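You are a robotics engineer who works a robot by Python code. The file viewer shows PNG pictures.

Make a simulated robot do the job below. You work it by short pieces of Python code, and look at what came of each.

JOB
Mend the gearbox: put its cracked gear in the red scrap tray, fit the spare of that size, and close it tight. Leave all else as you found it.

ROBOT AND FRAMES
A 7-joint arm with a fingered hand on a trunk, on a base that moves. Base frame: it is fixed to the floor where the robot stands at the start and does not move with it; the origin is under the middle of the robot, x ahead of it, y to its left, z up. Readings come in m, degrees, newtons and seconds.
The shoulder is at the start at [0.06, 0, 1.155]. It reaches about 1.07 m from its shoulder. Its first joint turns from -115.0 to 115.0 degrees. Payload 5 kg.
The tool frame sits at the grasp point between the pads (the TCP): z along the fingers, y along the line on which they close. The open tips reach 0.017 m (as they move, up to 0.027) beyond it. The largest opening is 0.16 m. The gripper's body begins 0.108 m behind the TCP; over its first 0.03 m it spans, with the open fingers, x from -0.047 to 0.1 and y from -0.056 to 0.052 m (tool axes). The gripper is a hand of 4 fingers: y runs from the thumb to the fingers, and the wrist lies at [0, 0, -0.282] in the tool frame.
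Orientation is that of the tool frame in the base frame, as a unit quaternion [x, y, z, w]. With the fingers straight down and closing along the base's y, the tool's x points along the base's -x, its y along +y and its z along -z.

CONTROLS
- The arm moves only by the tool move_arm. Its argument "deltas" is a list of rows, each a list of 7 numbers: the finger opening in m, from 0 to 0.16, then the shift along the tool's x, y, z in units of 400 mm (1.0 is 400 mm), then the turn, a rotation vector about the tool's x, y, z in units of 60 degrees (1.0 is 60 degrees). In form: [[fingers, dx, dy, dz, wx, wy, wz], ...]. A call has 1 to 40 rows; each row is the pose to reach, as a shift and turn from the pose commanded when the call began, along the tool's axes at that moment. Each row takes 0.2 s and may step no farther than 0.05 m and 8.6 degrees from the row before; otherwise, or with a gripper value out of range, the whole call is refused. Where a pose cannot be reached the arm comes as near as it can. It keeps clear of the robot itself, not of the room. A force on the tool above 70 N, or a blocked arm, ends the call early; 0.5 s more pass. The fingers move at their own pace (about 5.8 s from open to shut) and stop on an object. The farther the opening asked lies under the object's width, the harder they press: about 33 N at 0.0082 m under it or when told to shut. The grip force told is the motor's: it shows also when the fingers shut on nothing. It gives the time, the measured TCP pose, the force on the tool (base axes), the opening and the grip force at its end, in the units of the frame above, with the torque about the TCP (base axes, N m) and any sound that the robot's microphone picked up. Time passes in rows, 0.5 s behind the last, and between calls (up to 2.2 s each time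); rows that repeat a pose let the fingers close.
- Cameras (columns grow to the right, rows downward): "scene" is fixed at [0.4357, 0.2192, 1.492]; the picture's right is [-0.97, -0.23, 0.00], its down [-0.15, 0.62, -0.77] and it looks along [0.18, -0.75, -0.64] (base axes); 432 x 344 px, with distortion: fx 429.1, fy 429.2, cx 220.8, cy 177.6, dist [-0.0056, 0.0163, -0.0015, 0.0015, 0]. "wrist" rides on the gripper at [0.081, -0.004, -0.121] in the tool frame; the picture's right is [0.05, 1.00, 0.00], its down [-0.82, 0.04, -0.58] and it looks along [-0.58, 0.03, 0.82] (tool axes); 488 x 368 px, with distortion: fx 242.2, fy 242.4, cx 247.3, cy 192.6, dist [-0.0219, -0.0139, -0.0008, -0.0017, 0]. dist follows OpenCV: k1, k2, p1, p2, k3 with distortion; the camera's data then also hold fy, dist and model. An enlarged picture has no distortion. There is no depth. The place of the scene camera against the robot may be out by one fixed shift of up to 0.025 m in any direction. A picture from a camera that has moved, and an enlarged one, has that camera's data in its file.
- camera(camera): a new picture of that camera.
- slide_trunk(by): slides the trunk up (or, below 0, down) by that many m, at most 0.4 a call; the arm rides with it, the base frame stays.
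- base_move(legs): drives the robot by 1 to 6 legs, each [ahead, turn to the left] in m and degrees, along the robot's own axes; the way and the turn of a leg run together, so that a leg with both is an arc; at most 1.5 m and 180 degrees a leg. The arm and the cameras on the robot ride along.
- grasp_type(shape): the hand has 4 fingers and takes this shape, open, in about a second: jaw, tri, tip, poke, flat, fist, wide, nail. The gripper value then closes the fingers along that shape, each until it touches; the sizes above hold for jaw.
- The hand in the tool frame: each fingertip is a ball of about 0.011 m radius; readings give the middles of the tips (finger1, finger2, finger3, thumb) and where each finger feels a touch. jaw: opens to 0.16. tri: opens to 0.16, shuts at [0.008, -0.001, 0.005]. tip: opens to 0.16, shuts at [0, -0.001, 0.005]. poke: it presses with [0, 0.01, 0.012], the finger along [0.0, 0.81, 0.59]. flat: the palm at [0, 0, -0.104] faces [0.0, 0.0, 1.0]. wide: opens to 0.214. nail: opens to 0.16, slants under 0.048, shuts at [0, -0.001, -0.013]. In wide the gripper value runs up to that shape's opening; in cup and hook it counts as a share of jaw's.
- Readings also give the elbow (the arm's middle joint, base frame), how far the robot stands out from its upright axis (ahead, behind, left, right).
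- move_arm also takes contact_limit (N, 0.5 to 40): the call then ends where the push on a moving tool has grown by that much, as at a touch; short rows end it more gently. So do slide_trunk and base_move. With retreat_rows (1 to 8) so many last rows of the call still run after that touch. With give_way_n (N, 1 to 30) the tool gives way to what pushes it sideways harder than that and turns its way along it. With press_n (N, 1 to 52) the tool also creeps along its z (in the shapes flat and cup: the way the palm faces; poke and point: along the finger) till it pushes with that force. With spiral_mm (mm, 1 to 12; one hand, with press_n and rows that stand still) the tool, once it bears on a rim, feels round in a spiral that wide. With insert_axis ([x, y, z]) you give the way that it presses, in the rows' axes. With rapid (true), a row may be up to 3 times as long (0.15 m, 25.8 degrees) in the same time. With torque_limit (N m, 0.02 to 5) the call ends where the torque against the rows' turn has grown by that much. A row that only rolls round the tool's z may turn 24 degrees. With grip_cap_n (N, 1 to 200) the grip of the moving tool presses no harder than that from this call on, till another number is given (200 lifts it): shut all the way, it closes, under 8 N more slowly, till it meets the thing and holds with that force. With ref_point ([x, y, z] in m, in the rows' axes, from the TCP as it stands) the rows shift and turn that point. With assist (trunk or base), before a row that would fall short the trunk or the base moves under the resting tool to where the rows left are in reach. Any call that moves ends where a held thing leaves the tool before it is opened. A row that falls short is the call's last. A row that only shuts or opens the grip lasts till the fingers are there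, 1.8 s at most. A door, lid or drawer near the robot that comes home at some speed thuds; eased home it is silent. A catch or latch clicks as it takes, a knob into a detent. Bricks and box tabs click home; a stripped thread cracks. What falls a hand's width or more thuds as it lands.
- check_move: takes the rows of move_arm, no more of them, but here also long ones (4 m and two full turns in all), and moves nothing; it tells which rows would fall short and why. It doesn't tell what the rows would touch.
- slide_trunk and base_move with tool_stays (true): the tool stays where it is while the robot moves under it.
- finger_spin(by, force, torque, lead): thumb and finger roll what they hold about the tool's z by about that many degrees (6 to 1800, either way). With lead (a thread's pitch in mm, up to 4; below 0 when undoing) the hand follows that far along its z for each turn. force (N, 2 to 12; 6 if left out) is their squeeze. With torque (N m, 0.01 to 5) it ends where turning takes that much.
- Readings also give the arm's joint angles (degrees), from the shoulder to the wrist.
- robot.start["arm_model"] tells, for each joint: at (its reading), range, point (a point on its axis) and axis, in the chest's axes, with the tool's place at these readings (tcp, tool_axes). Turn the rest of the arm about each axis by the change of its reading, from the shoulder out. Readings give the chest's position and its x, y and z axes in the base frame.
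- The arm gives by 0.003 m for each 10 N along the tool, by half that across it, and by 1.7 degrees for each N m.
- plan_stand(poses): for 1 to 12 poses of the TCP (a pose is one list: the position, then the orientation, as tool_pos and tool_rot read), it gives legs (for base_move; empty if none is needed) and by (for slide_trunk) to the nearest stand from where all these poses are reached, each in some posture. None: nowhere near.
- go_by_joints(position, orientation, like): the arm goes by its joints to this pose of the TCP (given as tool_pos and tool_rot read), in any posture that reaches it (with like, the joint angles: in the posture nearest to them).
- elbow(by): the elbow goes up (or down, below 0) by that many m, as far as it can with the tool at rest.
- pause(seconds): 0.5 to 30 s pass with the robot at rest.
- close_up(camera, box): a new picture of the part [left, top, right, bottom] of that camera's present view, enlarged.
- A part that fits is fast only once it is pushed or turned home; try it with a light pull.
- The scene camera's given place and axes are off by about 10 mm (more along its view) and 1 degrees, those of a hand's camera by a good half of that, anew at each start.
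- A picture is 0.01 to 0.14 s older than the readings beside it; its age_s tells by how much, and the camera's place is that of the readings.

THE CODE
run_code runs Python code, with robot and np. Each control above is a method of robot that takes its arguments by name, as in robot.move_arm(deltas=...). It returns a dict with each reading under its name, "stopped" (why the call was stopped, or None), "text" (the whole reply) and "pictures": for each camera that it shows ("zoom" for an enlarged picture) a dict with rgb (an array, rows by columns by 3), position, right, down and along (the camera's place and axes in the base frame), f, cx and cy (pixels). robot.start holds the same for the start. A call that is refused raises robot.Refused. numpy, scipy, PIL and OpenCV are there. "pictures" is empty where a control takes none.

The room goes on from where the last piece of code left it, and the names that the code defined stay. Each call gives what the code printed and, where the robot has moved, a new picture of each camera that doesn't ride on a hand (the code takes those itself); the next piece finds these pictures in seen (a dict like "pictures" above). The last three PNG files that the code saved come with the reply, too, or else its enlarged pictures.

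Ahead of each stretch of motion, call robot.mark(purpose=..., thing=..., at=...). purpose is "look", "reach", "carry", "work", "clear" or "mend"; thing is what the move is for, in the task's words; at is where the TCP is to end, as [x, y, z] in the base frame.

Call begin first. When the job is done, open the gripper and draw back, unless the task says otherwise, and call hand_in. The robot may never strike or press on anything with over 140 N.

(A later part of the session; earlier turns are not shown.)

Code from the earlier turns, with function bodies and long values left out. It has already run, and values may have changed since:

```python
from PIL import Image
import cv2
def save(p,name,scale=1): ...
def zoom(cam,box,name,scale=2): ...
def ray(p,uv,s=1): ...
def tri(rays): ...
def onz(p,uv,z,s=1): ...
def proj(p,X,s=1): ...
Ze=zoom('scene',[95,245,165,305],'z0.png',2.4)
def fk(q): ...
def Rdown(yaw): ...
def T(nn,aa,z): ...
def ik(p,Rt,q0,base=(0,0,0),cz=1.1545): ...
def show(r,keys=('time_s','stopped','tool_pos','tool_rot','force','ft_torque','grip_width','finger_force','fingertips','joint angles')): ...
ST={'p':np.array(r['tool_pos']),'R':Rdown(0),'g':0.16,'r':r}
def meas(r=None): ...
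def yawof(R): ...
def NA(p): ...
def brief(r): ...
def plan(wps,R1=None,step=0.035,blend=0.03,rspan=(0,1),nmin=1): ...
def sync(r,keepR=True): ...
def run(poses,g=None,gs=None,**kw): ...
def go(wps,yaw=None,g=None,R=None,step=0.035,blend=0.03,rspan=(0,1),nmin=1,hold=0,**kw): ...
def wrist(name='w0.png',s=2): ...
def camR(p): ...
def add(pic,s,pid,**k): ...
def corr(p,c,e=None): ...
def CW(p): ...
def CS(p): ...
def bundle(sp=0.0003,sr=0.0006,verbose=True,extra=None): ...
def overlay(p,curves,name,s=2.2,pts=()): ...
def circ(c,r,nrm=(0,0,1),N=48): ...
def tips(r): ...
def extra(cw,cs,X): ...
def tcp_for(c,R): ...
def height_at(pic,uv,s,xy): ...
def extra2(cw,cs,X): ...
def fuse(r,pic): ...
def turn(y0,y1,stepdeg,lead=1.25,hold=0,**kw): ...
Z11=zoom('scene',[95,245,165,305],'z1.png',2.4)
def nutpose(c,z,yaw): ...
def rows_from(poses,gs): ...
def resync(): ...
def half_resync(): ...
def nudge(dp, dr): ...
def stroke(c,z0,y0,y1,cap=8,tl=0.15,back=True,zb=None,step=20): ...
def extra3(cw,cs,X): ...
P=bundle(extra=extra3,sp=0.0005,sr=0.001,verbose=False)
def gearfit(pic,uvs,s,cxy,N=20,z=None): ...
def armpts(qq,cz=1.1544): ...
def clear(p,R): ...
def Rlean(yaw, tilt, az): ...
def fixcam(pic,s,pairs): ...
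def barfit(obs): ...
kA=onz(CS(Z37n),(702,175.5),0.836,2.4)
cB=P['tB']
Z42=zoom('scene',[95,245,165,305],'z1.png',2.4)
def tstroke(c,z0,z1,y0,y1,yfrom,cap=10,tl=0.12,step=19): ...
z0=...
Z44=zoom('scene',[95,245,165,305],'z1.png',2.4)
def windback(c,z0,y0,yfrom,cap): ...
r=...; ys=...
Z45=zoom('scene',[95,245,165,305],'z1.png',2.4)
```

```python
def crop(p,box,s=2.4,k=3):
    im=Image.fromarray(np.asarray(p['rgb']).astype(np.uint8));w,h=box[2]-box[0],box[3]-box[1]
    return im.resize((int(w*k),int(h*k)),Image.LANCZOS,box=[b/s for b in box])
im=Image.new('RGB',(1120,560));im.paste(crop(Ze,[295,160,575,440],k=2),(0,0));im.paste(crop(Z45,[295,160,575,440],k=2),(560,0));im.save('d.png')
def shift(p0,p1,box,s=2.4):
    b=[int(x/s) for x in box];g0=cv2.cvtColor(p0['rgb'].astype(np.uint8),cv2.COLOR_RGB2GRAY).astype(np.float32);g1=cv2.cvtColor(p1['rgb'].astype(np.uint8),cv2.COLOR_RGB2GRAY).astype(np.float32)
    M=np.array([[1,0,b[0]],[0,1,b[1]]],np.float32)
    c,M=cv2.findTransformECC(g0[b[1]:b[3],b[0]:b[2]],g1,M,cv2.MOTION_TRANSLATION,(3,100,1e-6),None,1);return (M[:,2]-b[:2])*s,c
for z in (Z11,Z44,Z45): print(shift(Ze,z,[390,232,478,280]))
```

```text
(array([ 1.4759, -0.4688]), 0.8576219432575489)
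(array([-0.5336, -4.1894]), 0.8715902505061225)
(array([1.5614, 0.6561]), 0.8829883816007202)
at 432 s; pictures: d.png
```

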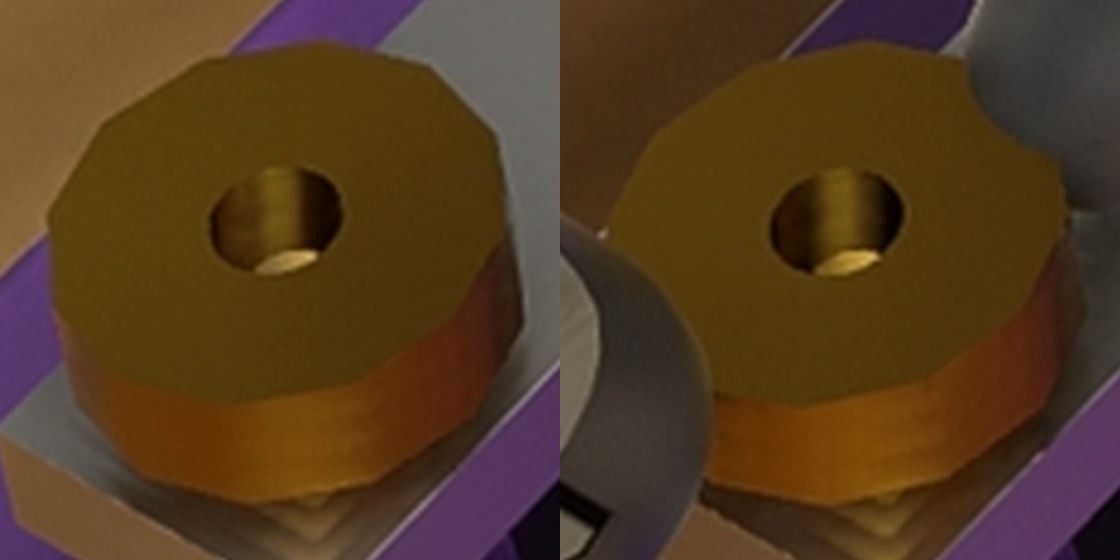

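```python
r=turn(0,-12,1.5,lead=0,grip_cap_n=17,torque_limit=0.1);R46=r
print([l for l in r['text'].split('\n') if 'sound' in l or 'hear' in l])
W46a=zoom('wrist',[160,120,330,260],'z0.png',2.2)
Z46=zoom('scene',[95,245,165,305],'z1.png',2.4)
print(shift(Ze,Z46,[390,232,478,280]))
```

```text
t 432.9 stop: stopped in row 4: the torque grew by the amount asked; the commanded pose is now the measured one | p [ 0.6986 -0.2072  0.8905] na [0.7283 0.0233] yaw 142.7 z [ 0.001 -0.004 -1.   ] F [-0.7, -0.5, 0.0] T [-0.04, -0.01, 0.2] w 0.0225 ff 17.5
    {'fingertips': [[0.0302, 0.1033, 0.0014], [-0.0001, 0.0224, 0.0064], [-0.0295, 0.1027, 0.0014], [0.0003, -0.0241, 0.0045]], 'touch': [None, [-0.0005, 0.0141, 0.006], None, [0.0013, -0.015, 0.0043]], 'joint angles': [-52.9, 38.8, -22.8, 102.4, 7.4, 50.0, 118.1], "joints allow a turn about the tool's z of": [120.0, -340.0], 'stopped in row 4': 'the torque grew by the amount asked; the commanded pose is now the measured one'}
[]
(array([1.8687, 0.6271]), 0.8582461899253759)
at 433 s; pictures: scene, z0.png, z1.png
```

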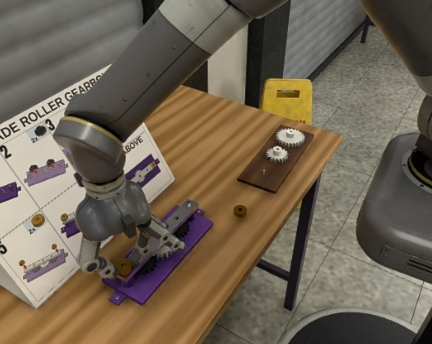

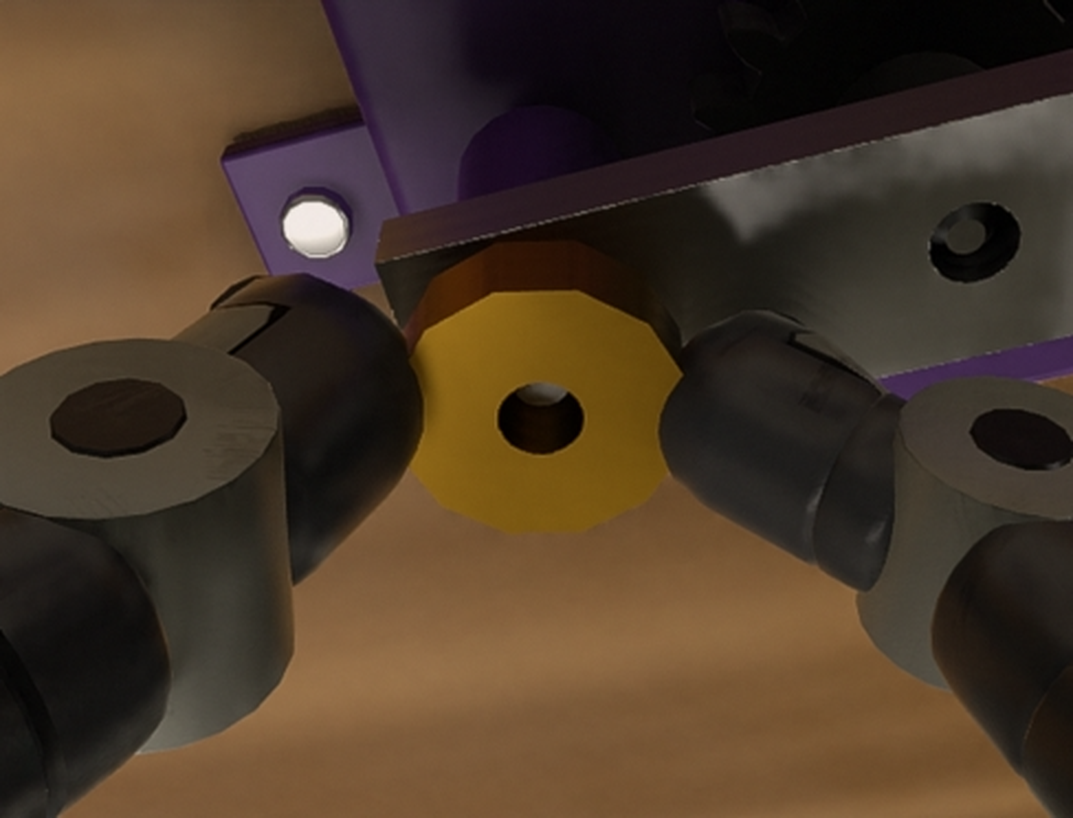

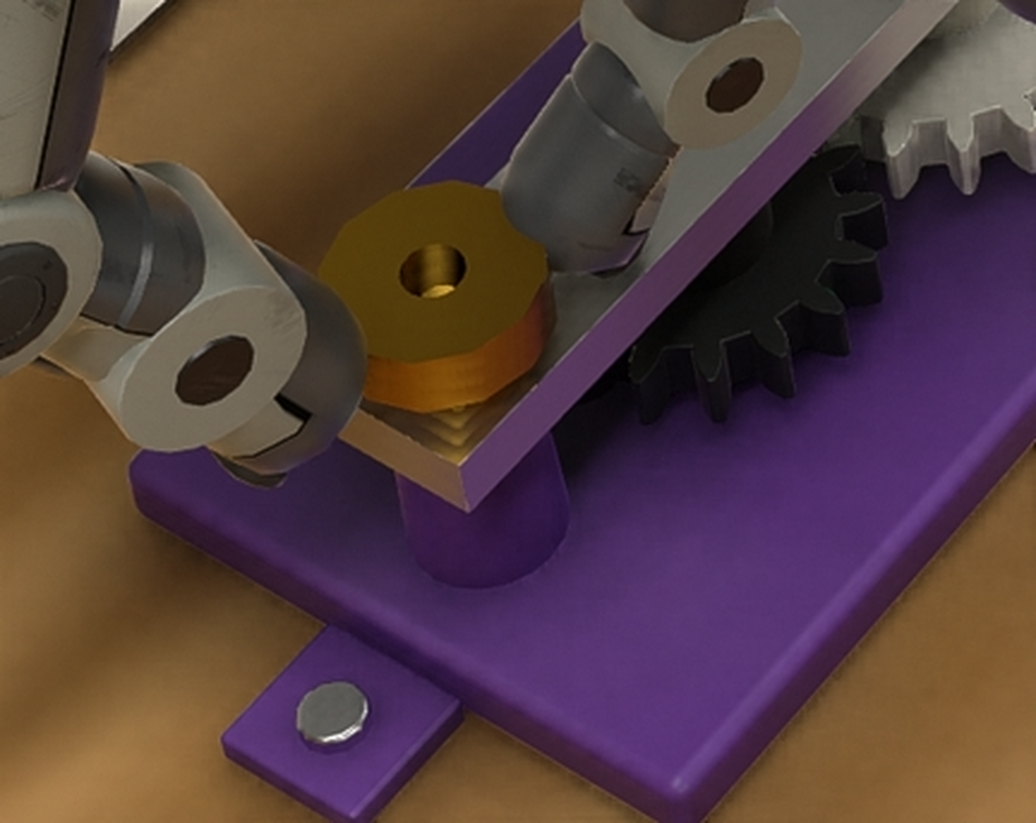

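```python
def planyaw(wps,y0,y1,rspan=(0,1),dmax=16,**k):
    nmin=int(np.ceil(abs(y1-y0)/(rspan[1]-rspan[0])/dmax*1.25))
    ps=plan(wps,None,nmin=nmin,**k);N=len(ps);t=np.arange(1,N+1)/N
    t=np.clip((t-rspan[0])/(rspan[1]-rspan[0]),0,1);kk=0.2;v=1/(1-kk)
    u=np.where(t<kk,v*t*t/(2*kk),np.where(t>1-kk,1-v*(1-t)**2/(2*kk),v*(t-kk/2)))
    return [(p,Rdown(y0+(y1-y0)*x)) for (p,_),x in zip(ps,u)]
robot.mark(purpose='clear',thing='second thumb nut',at=[*ST['p'][:2],0.925])
r=run([(ST['p']+[0,0,0.001],ST['R'])]*2,g=0.042)
pN,RN=nutpose(kA,0.8388,25)
robot.mark(purpose='reach',thing='first thumb nut',at=pN.tolist())
wps=[np.r_[ST['p'][:2],0.93],np.r_[pN[:2],0.925],np.r_[pN[:2],0.866]]
try:
    r=run(planyaw(wps,-217.3,25,rspan=(0.1,0.8),step=0.025,blend=0.025))
except robot.Refused as e:
    print(e)
R47=r;half_resync()
W47a=zoom('wrist',[160,100,330,240],'z0.png',2.2)
Z47=zoom('scene',[95,245,165,305],'z1.png',2.4)
print(shift(Ze,Z47,[390,232,478,280]))
```

```text
t 433.8 stop: None | p [ 0.6969 -0.2093  0.8905] na [0.7274 0.0207] yaw 142.6 z [-0.001 -0.002 -1.   ] F [0.1, 0.1, -0.3] T [0.0, 0.0, 0.01] w 0.0357 ff 0.0
    {'fingertips': [[0.0299, 0.1073, -0.0011], [0.0002, 0.0283, 0.0054], [-0.0294, 0.1043, 0.0008], [0.0002, -0.0312, 0.0045]], 'joint angles': [-53.0, 38.6, -22.9, 102.6, 7.5, 50.0, 118.4], "joints allow a turn about the tool's z of": [120.0, -340.0]}
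row 6 steps farther than a row can; nothing moved
err [-1.146  -1.0446 -1.0223] [ 0.15  0.07 -0.15]
(array([1.6197, 0.0234]), 0.857760645864737)
at 434 s; pictures: scene, z0.png, z1.png
```

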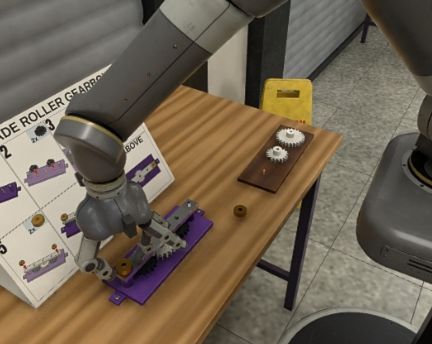

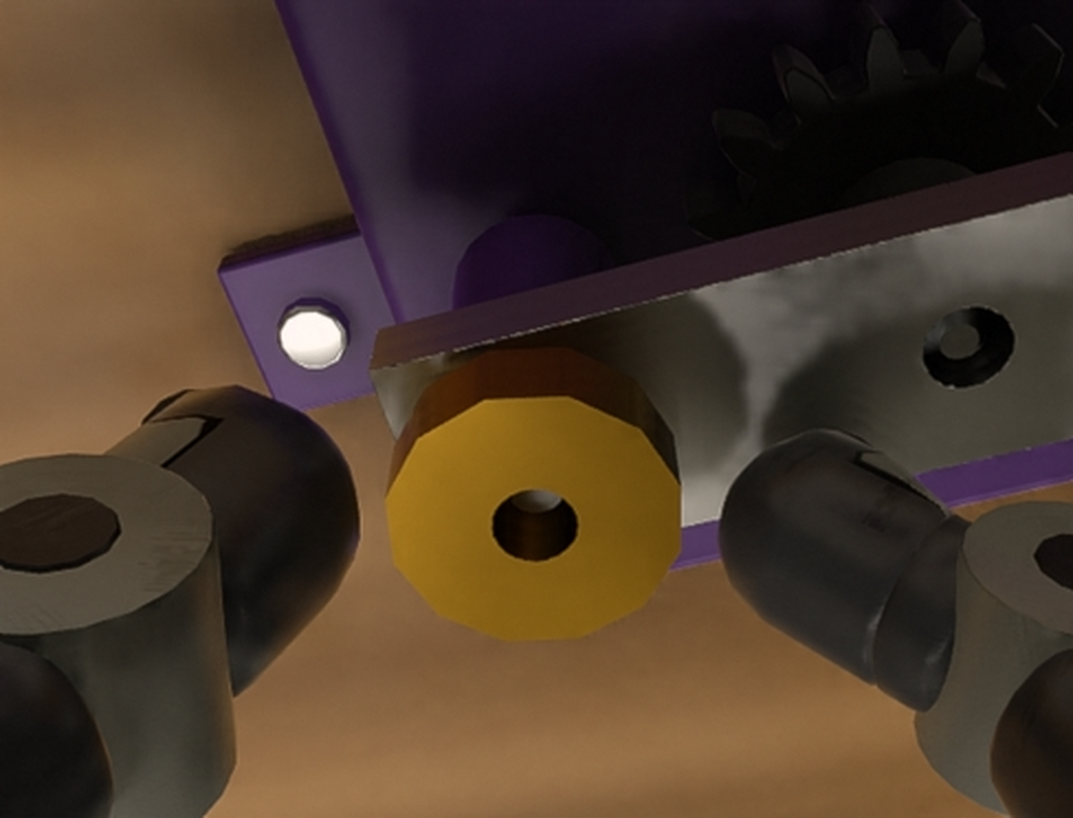

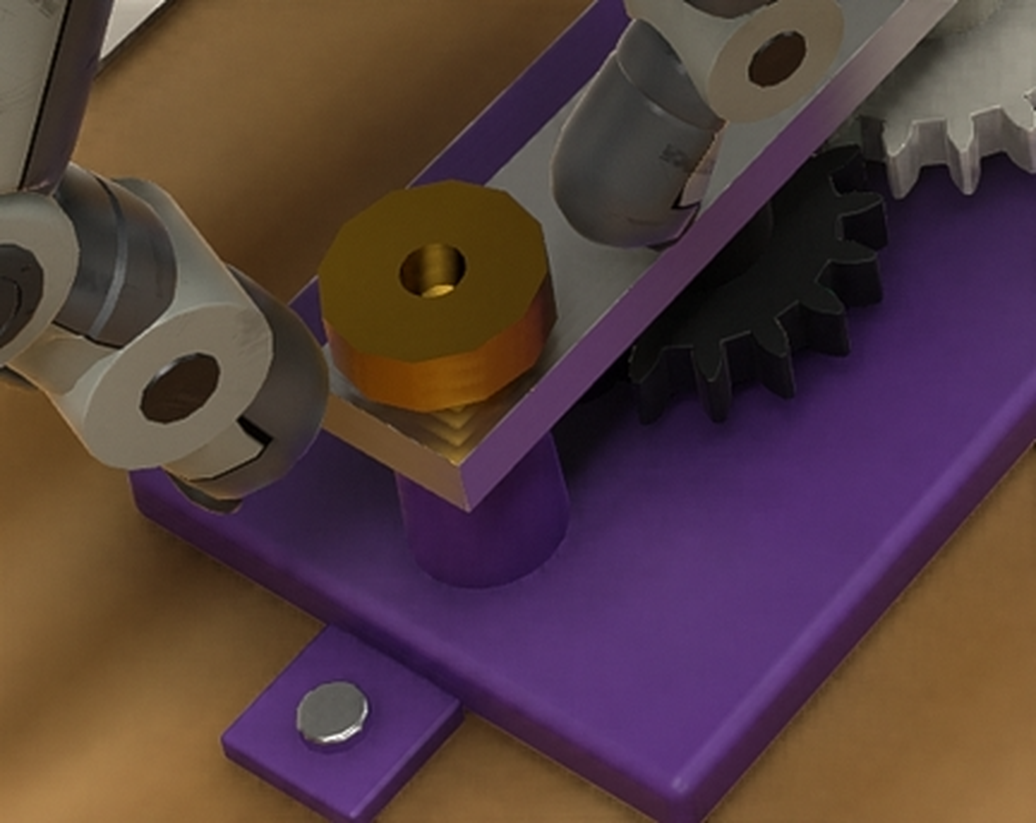

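```python
robot.mark(purpose='work',thing='second thumb nut',at=ST['p'].tolist())
p1=ST['p']+[0.0002,0.0002,-0.0008]
r=run([(p1,ST['R'])]*2,gs=[0.036,0],grip_cap_n=22)
r=turn(0,-15,1.5,lead=0,torque_limit=0.32);R48=r
W48a=zoom('wrist',[160,120,330,260],'z0.png',2.2)
Z48=zoom('scene',[95,245,165,305],'z1.png',2.4)
print(shift(Ze,Z48,[390,232,478,280]))
```

```text
t 435.4 stop: None | p [ 0.6971 -0.2093  0.8902] na [0.7275 0.0208] yaw 142.7 z [ 0.001 -0.003 -1.   ] F [-0.6, -1.0, 0.5] T [0.02, -0.02, 0.11] w 0.028 ff 22.4
    {'fingertips': [[0.0303, 0.1096, -0.0022], [0.0004, 0.021, 0.0045], [-0.0302, 0.1089, -0.0042], [0.0001, -0.0245, 0.0033]], 'touch': [None, [-0.001, 0.0136, 0.0047], None, [0.0003, -0.0149, 0.0053]], 'joint angles': [-52.9, 38.6, -22.8, 102.6, 7.5, 49.9, 118.2], "joints allow a turn about the tool's z of": [120.0, -340.0]}
t 438.6 stop: None | p [ 0.6961 -0.2067  0.8907] na [0.7258 0.023 ] yaw 127.8 z [-0.002  0.001 -1.   ] F [-3.4, 2.4, 2.3] T [0.03, 0.0, 0.13] w 0.0278 ff 22.2
    {'fingertips': [[0.0301, 0.095, 0.0051], [0.0004, 0.021, 0.0045], [-0.0302, 0.0936, 0.004], [0.0001, -0.0245, 0.0033]], 'touch': [None, [0.002, 0.0143, 0.0052], None, [0.0019, -0.016, 0.0052]], 'joint angles': [-55.9, 39.5, -26.6, 102.6, 10.9, 51.0, 130.0], "joints allow a turn about the tool's z of": [110.0, -350.0]}
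(array([2.2073, 0.5473]), 0.8225987222609575)
at 439 s; pictures: scene, z0.png, z1.png
```

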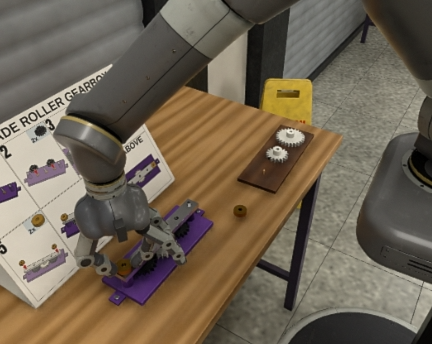

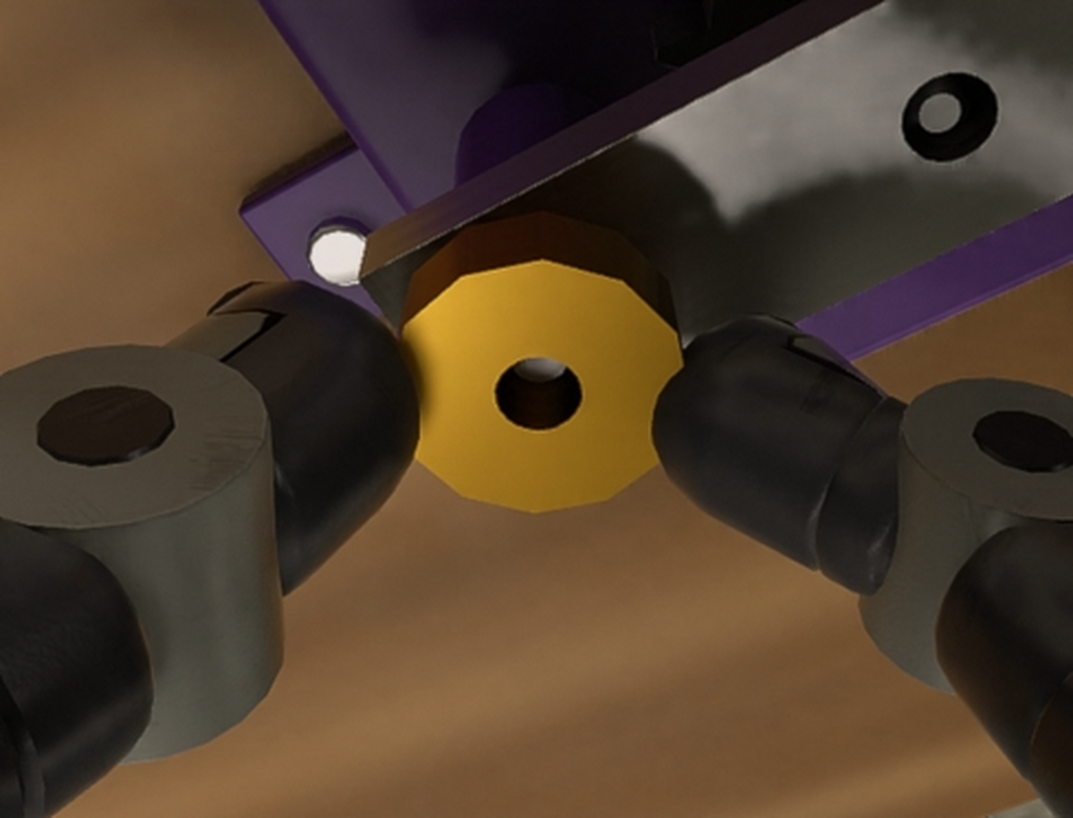

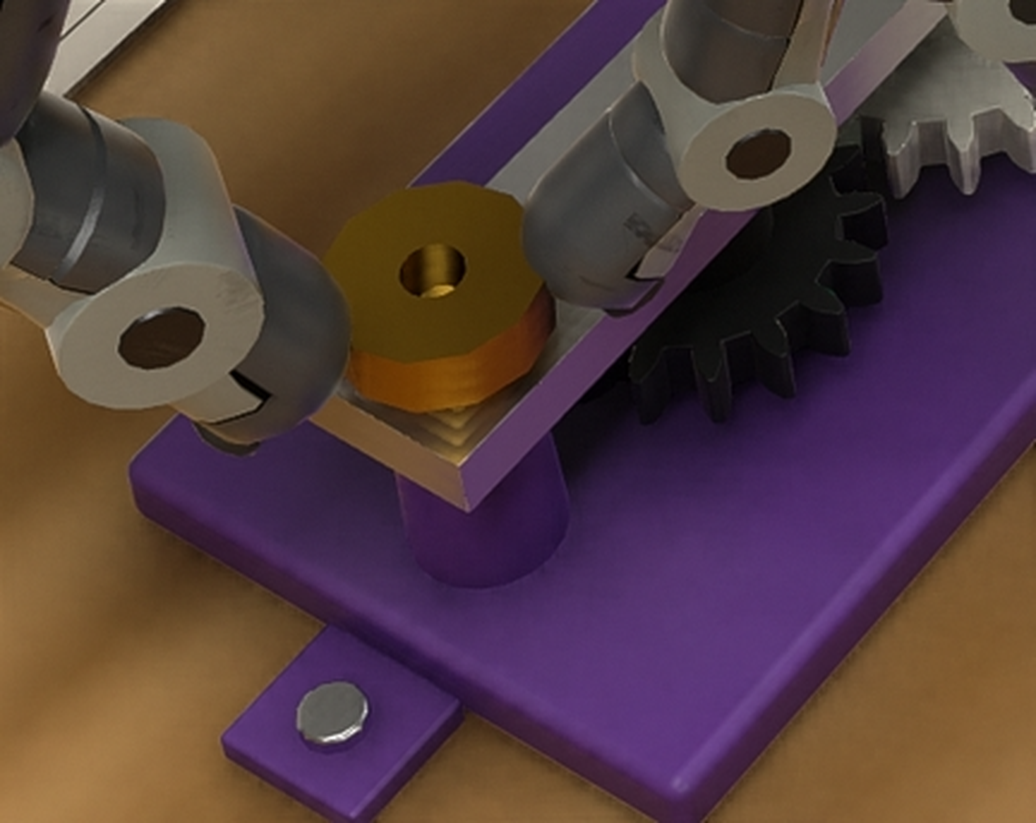

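```python
robot.mark(purpose='clear',thing='second thumb nut',at=[*ST['p'][:2],0.925])
nudge([-0.8,-0.8,-0.4],[0.05,0,0])
r=run([(ST['p']+[0,0,0.0015],ST['R'])]*2,g=0.042)
robot.mark(purpose='reach',thing='first thumb nut',at=pN.tolist())
yN=-5;pN,RN=nutpose(kA,0.8388,yN)
wps=[np.r_[ST['p'][:2],0.93],np.r_[pN[:2],0.93],np.r_[pN[:2],0.895]]
ps=plan(wps,None,nmin=32,blend=0.025);N=len(ps)
w=np.ones(N);w[:3]=[.2,.5,.8];w[-3:]=[.8,.5,.2];u=np.cumsum(w)/w.sum();y0=yawof(ST['R'])-360
ps=[(p,Rdown(y0+(yN-y0)*x)) for (p,_),x in zip(ps,u)];print((yN-y0)/w.sum())
ps+=[(np.r_[pN[:2],z],RN) for z in (0.885,0.874,0.866)]
r=run(ps)
R49=r;half_resync()
W49a=zoom('wrist',[160,100,330,240],'z0.png',2.2)
Z49=zoom('scene',[95,245,165,305],'z1.png',2.4)
print(shift(Ze,Z49,[390,232,478,280]))
```

```text
t 439.4 stop: None | p [ 0.6978 -0.2095  0.8905] na [0.7283 0.0208] yaw 127.5 z [-0.001 -0.002 -1.   ] F [-0.6, -0.3, -0.4] T [-0.03, 0.01, -0.01] w 0.0353 ff 0.1
    {'fingertips': [[0.0305, 0.0965, 0.0042], [0.0001, 0.0264, 0.0062], [-0.0301, 0.0959, 0.004], [0.0006, -0.0292, 0.0042]], 'joint angles': [-55.8, 39.5, -26.8, 102.5, 10.8, 51.1, 130.2], "joints allow a turn about the tool's z of": [110.0, -350.0]}
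7.838092161902517
t 446.9 stop: None | p [ 0.5313 -0.4455  0.8654] na [ 0.6445 -0.2556] yaw -5.2 z [-0.002  0.    -1.   ] F [0.6, 0.4, -0.1] T [0.0, -0.02, 0.02] w 0.0425 ff 0.1
    {'fingertips': [[0.03, 0.1252, -0.0144], [-0.0005, 0.0315, 0.0059], [-0.0302, 0.1242, -0.0146], [-0.0001, -0.0338, 0.0045]], 'joint angles': [5.0, 22.0, 13.0, 137.6, -19.7, 24.9, -87.1], "joints allow a turn about the tool's z of": [360.0, -120.0]}
err [-0.5488 -0.0839  0.1687] [ 0.    0.11 -0.16]
(array([1.2484, 0.3636]), 0.9449890206770193)
at 447 s; pictures: scene, z0.png, z1.png
```

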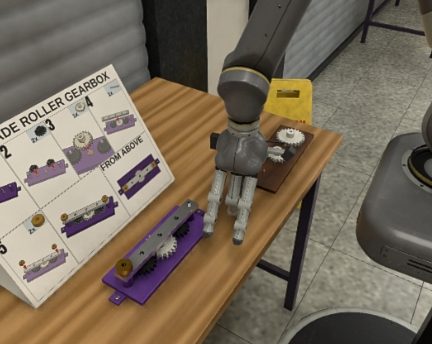

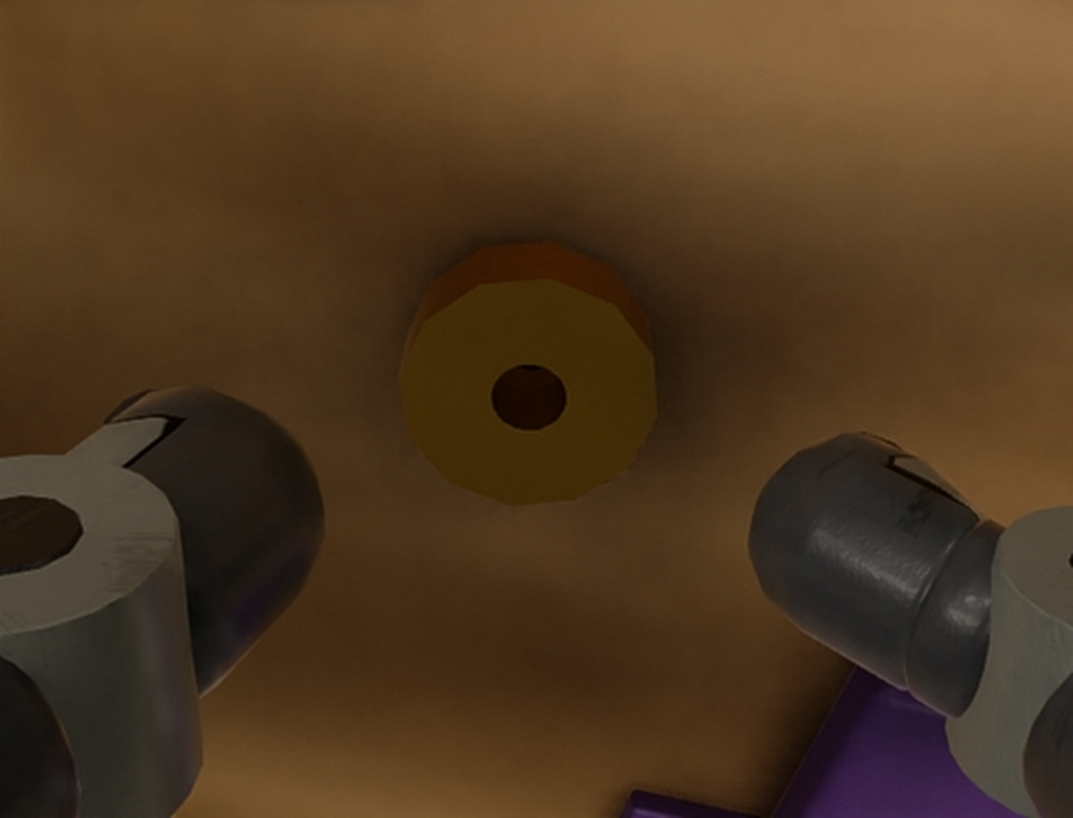

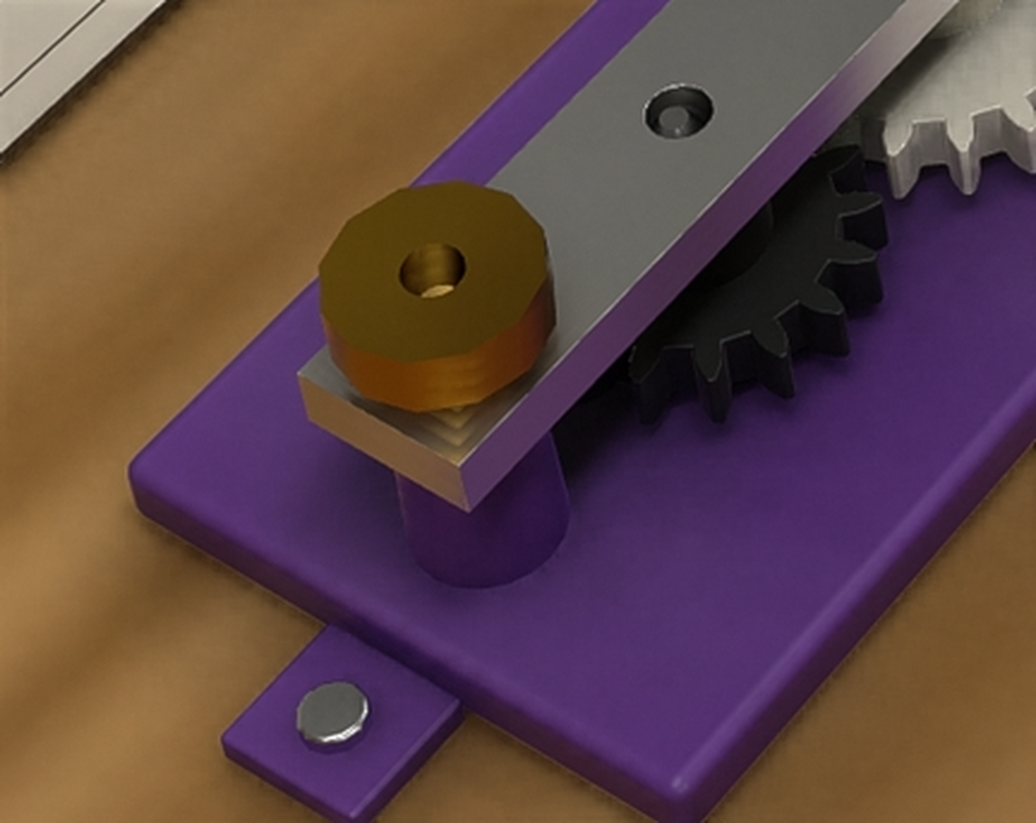

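```python
print(onz(CW(W49a),(528.5,397.5),0.836,2.2),kA)
nudge([-0.3,0,0],[0,0.05,-0.1])
ps=plan([pN+[0,0,0.004]],RN,step=0.01)+[(pN+[0,0,d],RN) for d in (0.002,0.001,0.0)]
r=run(ps,g=0.038,contact_limit=2)
half_resync()
r=run([(ST['p']+[0,0,0.0002],RN)]*3,gs=[0.038,0,0],grip_cap_n=10)
W50a=zoom('wrist',[160,120,330,260],'z2.png',2.2)
cA=P['tA'];pH,RH=nutpose(cA,0.902,62)
if 0.021<r['grip_width']<0.03 and r['finger_force']>6 and r['tool_pos'][2]<0.8405:
    robot.mark(purpose='carry',thing='first thumb nut',at=nutpose(cA,0.8935,62)[0].tolist())
    r=go([np.r_[ST['p'][:2],0.92],np.r_[pH[:2],0.925],pH],R=RH,step=0.02,blend=0.03,rspan=(0.1,0.9))
R51=r;half_resync()
W51a=zoom('wrist',[160,120,330,260],'z0.png',2.2)
Z51=zoom('scene',[150,170,230,240],'z1.png',2.4)
```

```text
[ 0.532  -0.4462  0.836 ] [ 0.532 -0.446  0.836]
t 449.4 stop: stopped in row 6: the force on the tool changed by as much as was asked; the commanded pose now lies on the row's line, as far along as the tool got | p [ 0.5321 -0.445   0.8387] na [ 0.6451 -0.2549] yaw -5.2 z [-0.002  0.    -1.   ] F [0.3, 0.3, 0.9] T [0.01, 0.01, 0.02] w 0.0385 ff 0.1
    {'fingertips': [[0.0304, 0.1222, -0.0124], [-0.0003, 0.0301, 0.0059], [-0.0303, 0.1252, -0.0147], [-0.0001, -0.0312, 0.0042]], 'touch': [None, [-0.0014, 0.0277, 0.0189], None, None], 'joint angles': [2.8, 26.4, 10.5, 137.3, -20.9, 20.0, -83.6], "joints allow a turn about the tool's z of": [350.0, -120.0], 'stopped in row 6': "the force on the tool changed by as much as was asked; the commanded pose now lies on the row's line, as far along as the tool got"}
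err [ 0.19    0.0428 -0.3313] [ 0.    0.11 -0.16]
t 451.3 stop: None | p [ 0.5309 -0.4447  0.8378] na [ 0.6439 -0.2549] yaw -5.2 z [-0.002  0.    -1.   ] F [-0.6, -0.3, 1.0] T [0.01, -0.02, 0.0] w 0.0257 ff 9.8
    {'mean force': [0.1, -0.24, 0.03], 'fingertips': [[0.0301, 0.1062, -0.0008], [-0.0001, 0.0216, 0.0063], [-0.0302, 0.1057, -0.0012], [-0.0002, -0.0252, 0.0043]], 'touch': [None, [0.001, 0.0137, 0.0063], None, [-0.0016, -0.0162, 0.0054]], 'joint angles': [2.5, 26.4, 10.4, 137.4, -21.0, 20.0, -83.2], "joints allow a turn about the tool's z of": [350.0, -120.0]}
t 454.2 stop: None | p [ 0.6315 -0.3989  0.9022] na [ 0.725  -0.1798] yaw 61.6 z [-0.003  0.001 -1.   ] F [0.3, 1.0, 0.1] T [0.02, 0.01, -0.01] w 0.0256 ff 10.4
    {'fingertips': [[0.0302, 0.0957, 0.004], [-0.0001, 0.0216, 0.0063], [-0.03, 0.0951, 0.0051], [-0.0002, -0.0252, 0.0043]], 'touch': [None, [0.0006, 0.0144, 0.006], None, [-0.0023, -0.0155, 0.0033]], 'joint angles': [11.5, 28.4, 30.3, 121.1, -34.6, 42.2, -142.9], "joints allow a turn about the tool's z of": [360.0, -50.0]}
err [-0.8133 -1.9833 -0.4226] [ 0.04  0.16 -0.41]
at 454 s; pictures: scene, z2.png, z0.png, z1.png
```

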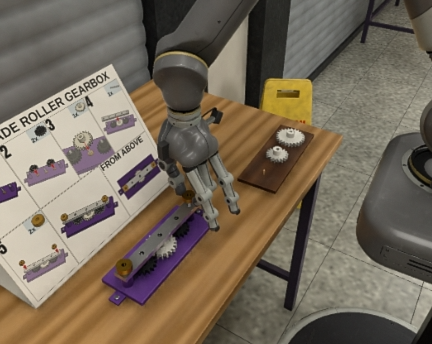

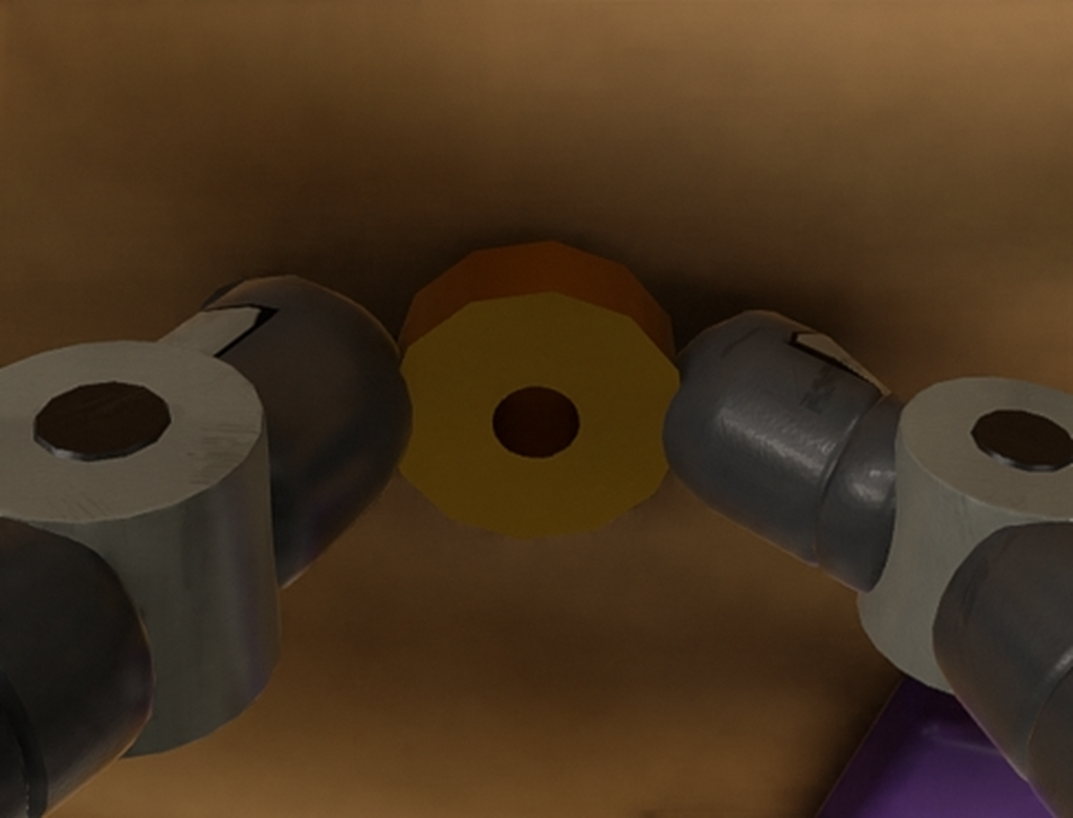

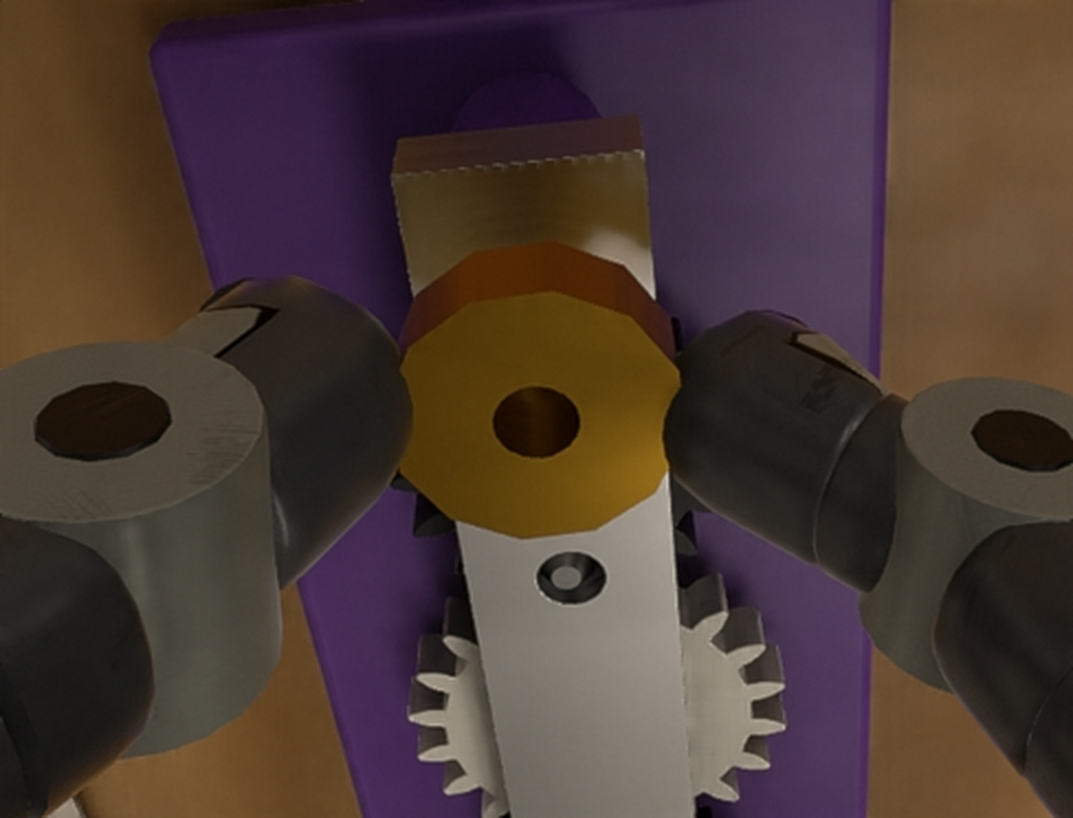

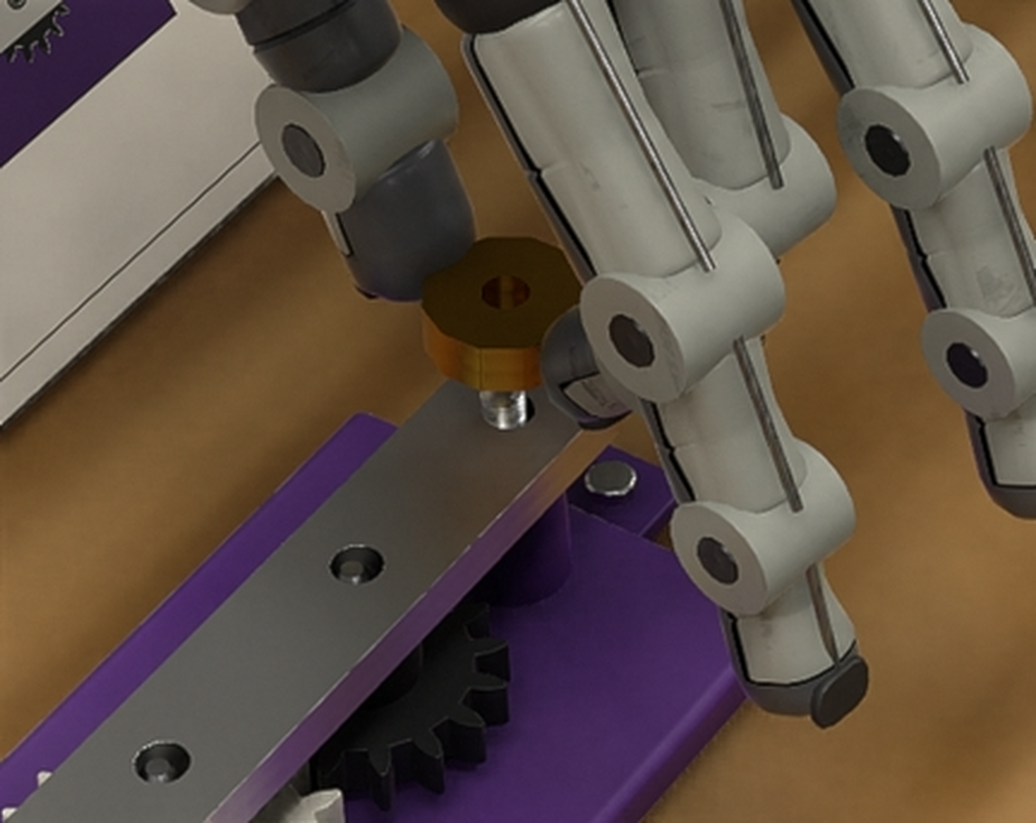

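```python
q=fixcam(W51a,2.2,[(P['s1'],(566.5,577.5))]);Xn,e=tri([ray(q,(536.5,422),2.2),ray(CS(Z51),(505,292),2.4)]);off=Xn-P['tA'];print(Xn,e,off*1000)
if np.linalg.norm(off[:2])<0.004:
    nudge([off[0]*900,off[1]*900,-0.3],[0.03,0.1,-0.3])
    robot.mark(purpose='work',thing='first thumb nut',at=nutpose(cA,0.8935,62)[0].tolist())
    r=run([nutpose(cA,z,62) for z in (0.9005,0.899,0.8975,0.896,0.895,0.894,0.893,0.892,0.891,0.890)],contact_limit=3)
R52=r;half_resync()
W52a=zoom('wrist',[160,120,330,260],'z0.png',2.2)
Z52=zoom('scene',[150,170,230,240],'z1.png',2.4)
```

```text
[ 0.6321 -0.3979  0.9004] [0.1, 0.1] [-1.5931 -0.354  20.7648]
t 456.5 stop: stopped in row 9: the force on the tool changed by as much as was asked; the commanded pose now lies on the row's line, as far along as the tool got | p [ 0.634  -0.3985  0.8944] na [ 0.7272 -0.1786] yaw 62.1 z [-0.001  0.002 -1.   ] F [-1.4, -0.8, 1.2] T [0.03, 0.04, -0.02] w 0.0251 ff 9.8
    {'fingertips': [[0.0302, 0.0957, 0.004], [-0.0001, 0.0216, 0.0063], [-0.03, 0.0951, 0.0051], [-0.0002, -0.0252, 0.0043]], 'touch': [None, [0.001, 0.0139, 0.006], None, [-0.0022, -0.0157, 0.0038]], 'joint angles': [10.9, 29.6, 29.7, 120.8, -35.4, 41.3, -142.2], "joints allow a turn about the tool's z of": [360.0, -50.0], 'stopped in row 9': "the force on the tool changed by as much as was asked; the commanded pose now lies on the row's line, as far along as the tool got"}
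err [-0.167   1.3422 -0.1546] [0.1  0.06 0.1 ]
at 456 s; pictures: scene, z0.png, z1.png
```

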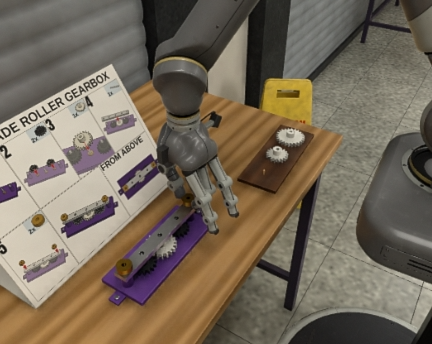

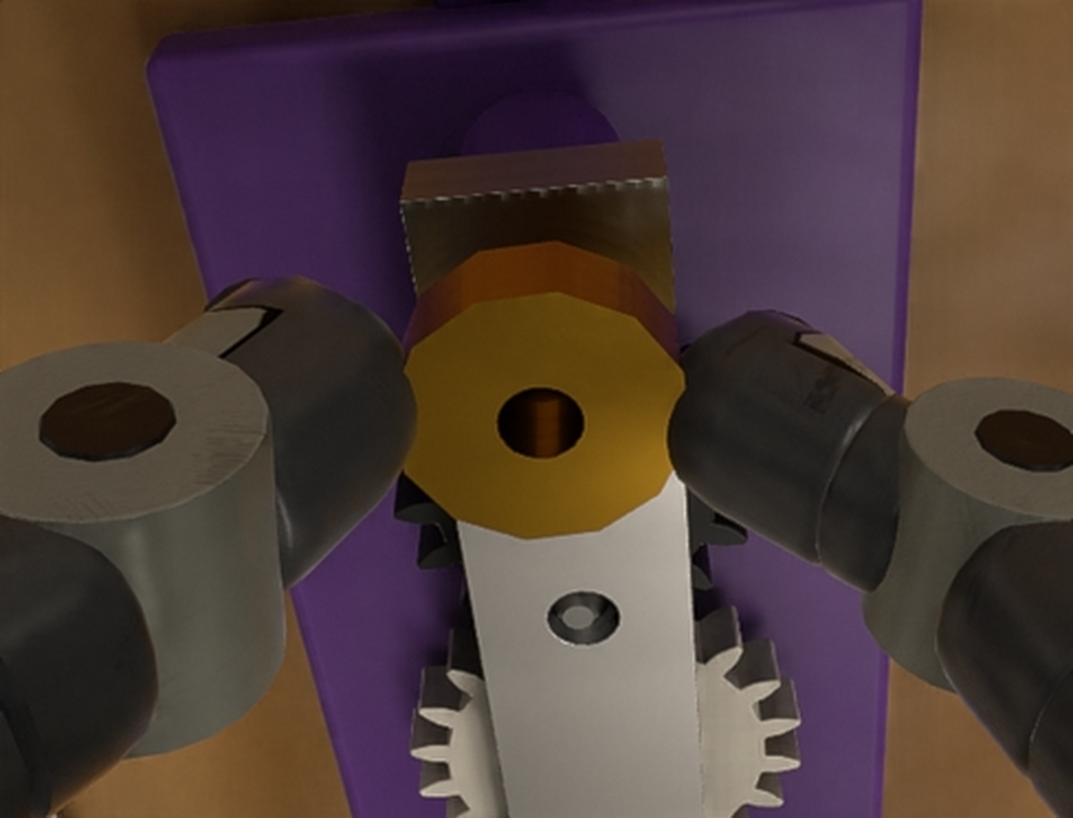

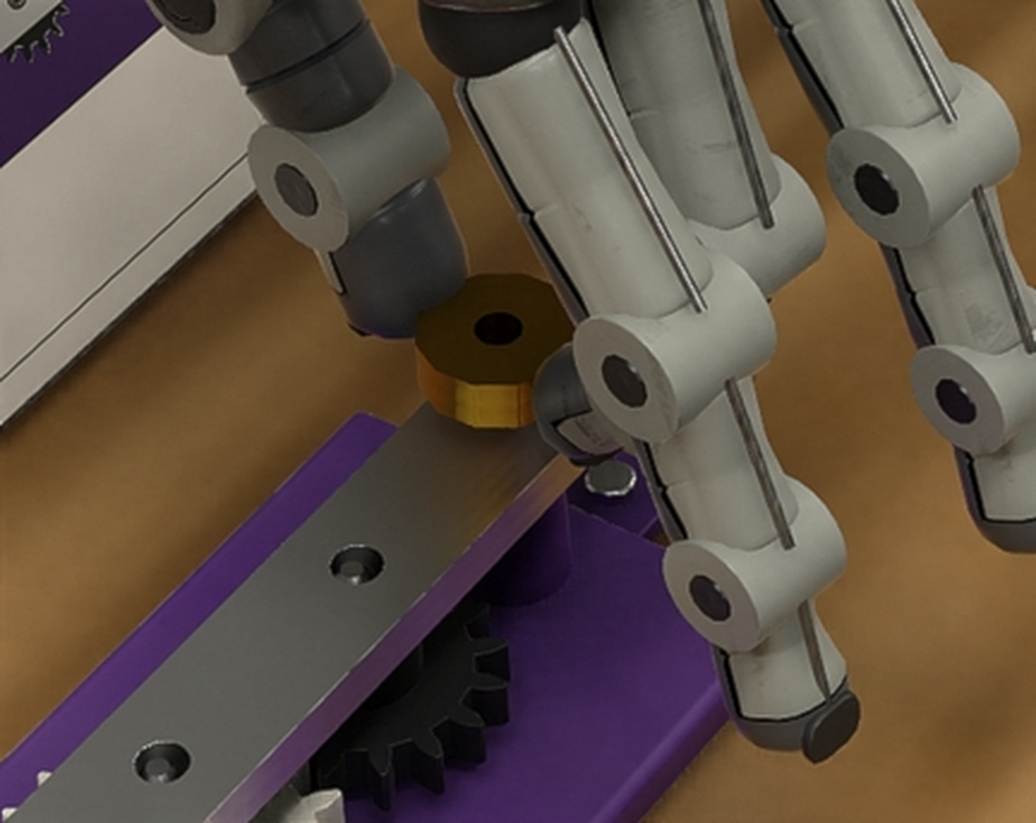

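```python
z0=0.8940;ST['p']=nutpose(cA,z0,62)[0]+[0.0003,0.0002,0]
ys=np.linspace(62,-248,17)[1:]
ps=[nutpose(cA,z0-0.0005+(y-62)/360*0.00125,y) for y in ys]
ck=robot.check_move(deltas=rows_from(ps,[0]*len(ps)));print(ck['text'].split('\n')[0])
if 'every row is in reach' in ck['text']:
    r=run(ps,torque_limit=0.15)
half_resync()
W53a=zoom('wrist',[160,120,330,260],'z0.png',2.2)
Z53=zoom('scene',[150,170,230,240],'z1.png',2.4)
```

```text
every row is in reach
t 460.2 stop: None | p [ 0.632  -0.398   0.8928] na [ 0.7252 -0.1788] yaw 111.5 z [ 0.002  0.003 -1.   ] F [-1.7, -1.6, -1.1] T [-0.03, -0.01, 0.04] w 0.025 ff 10.3
    {'fingertips': [[0.0302, 0.0957, 0.004], [-0.0001, 0.0216, 0.0063], [-0.03, 0.0951, 0.0051], [-0.0002, -0.0252, 0.0043]], 'touch': [None, [0.0007, 0.0138, 0.0069], None, [-0.0011, -0.0146, 0.004]], 'joint angles': [-53.6, 35.0, -45.6, 121.0, 27.8, 46.4, 112.0], "joints allow a turn about the tool's z of": [120.0, -360.0]}
err [0.0802 0.1695 1.1119] [ 0.19 -0.13 -0.49]
at 460 s; pictures: scene, z0.png, z1.png
```

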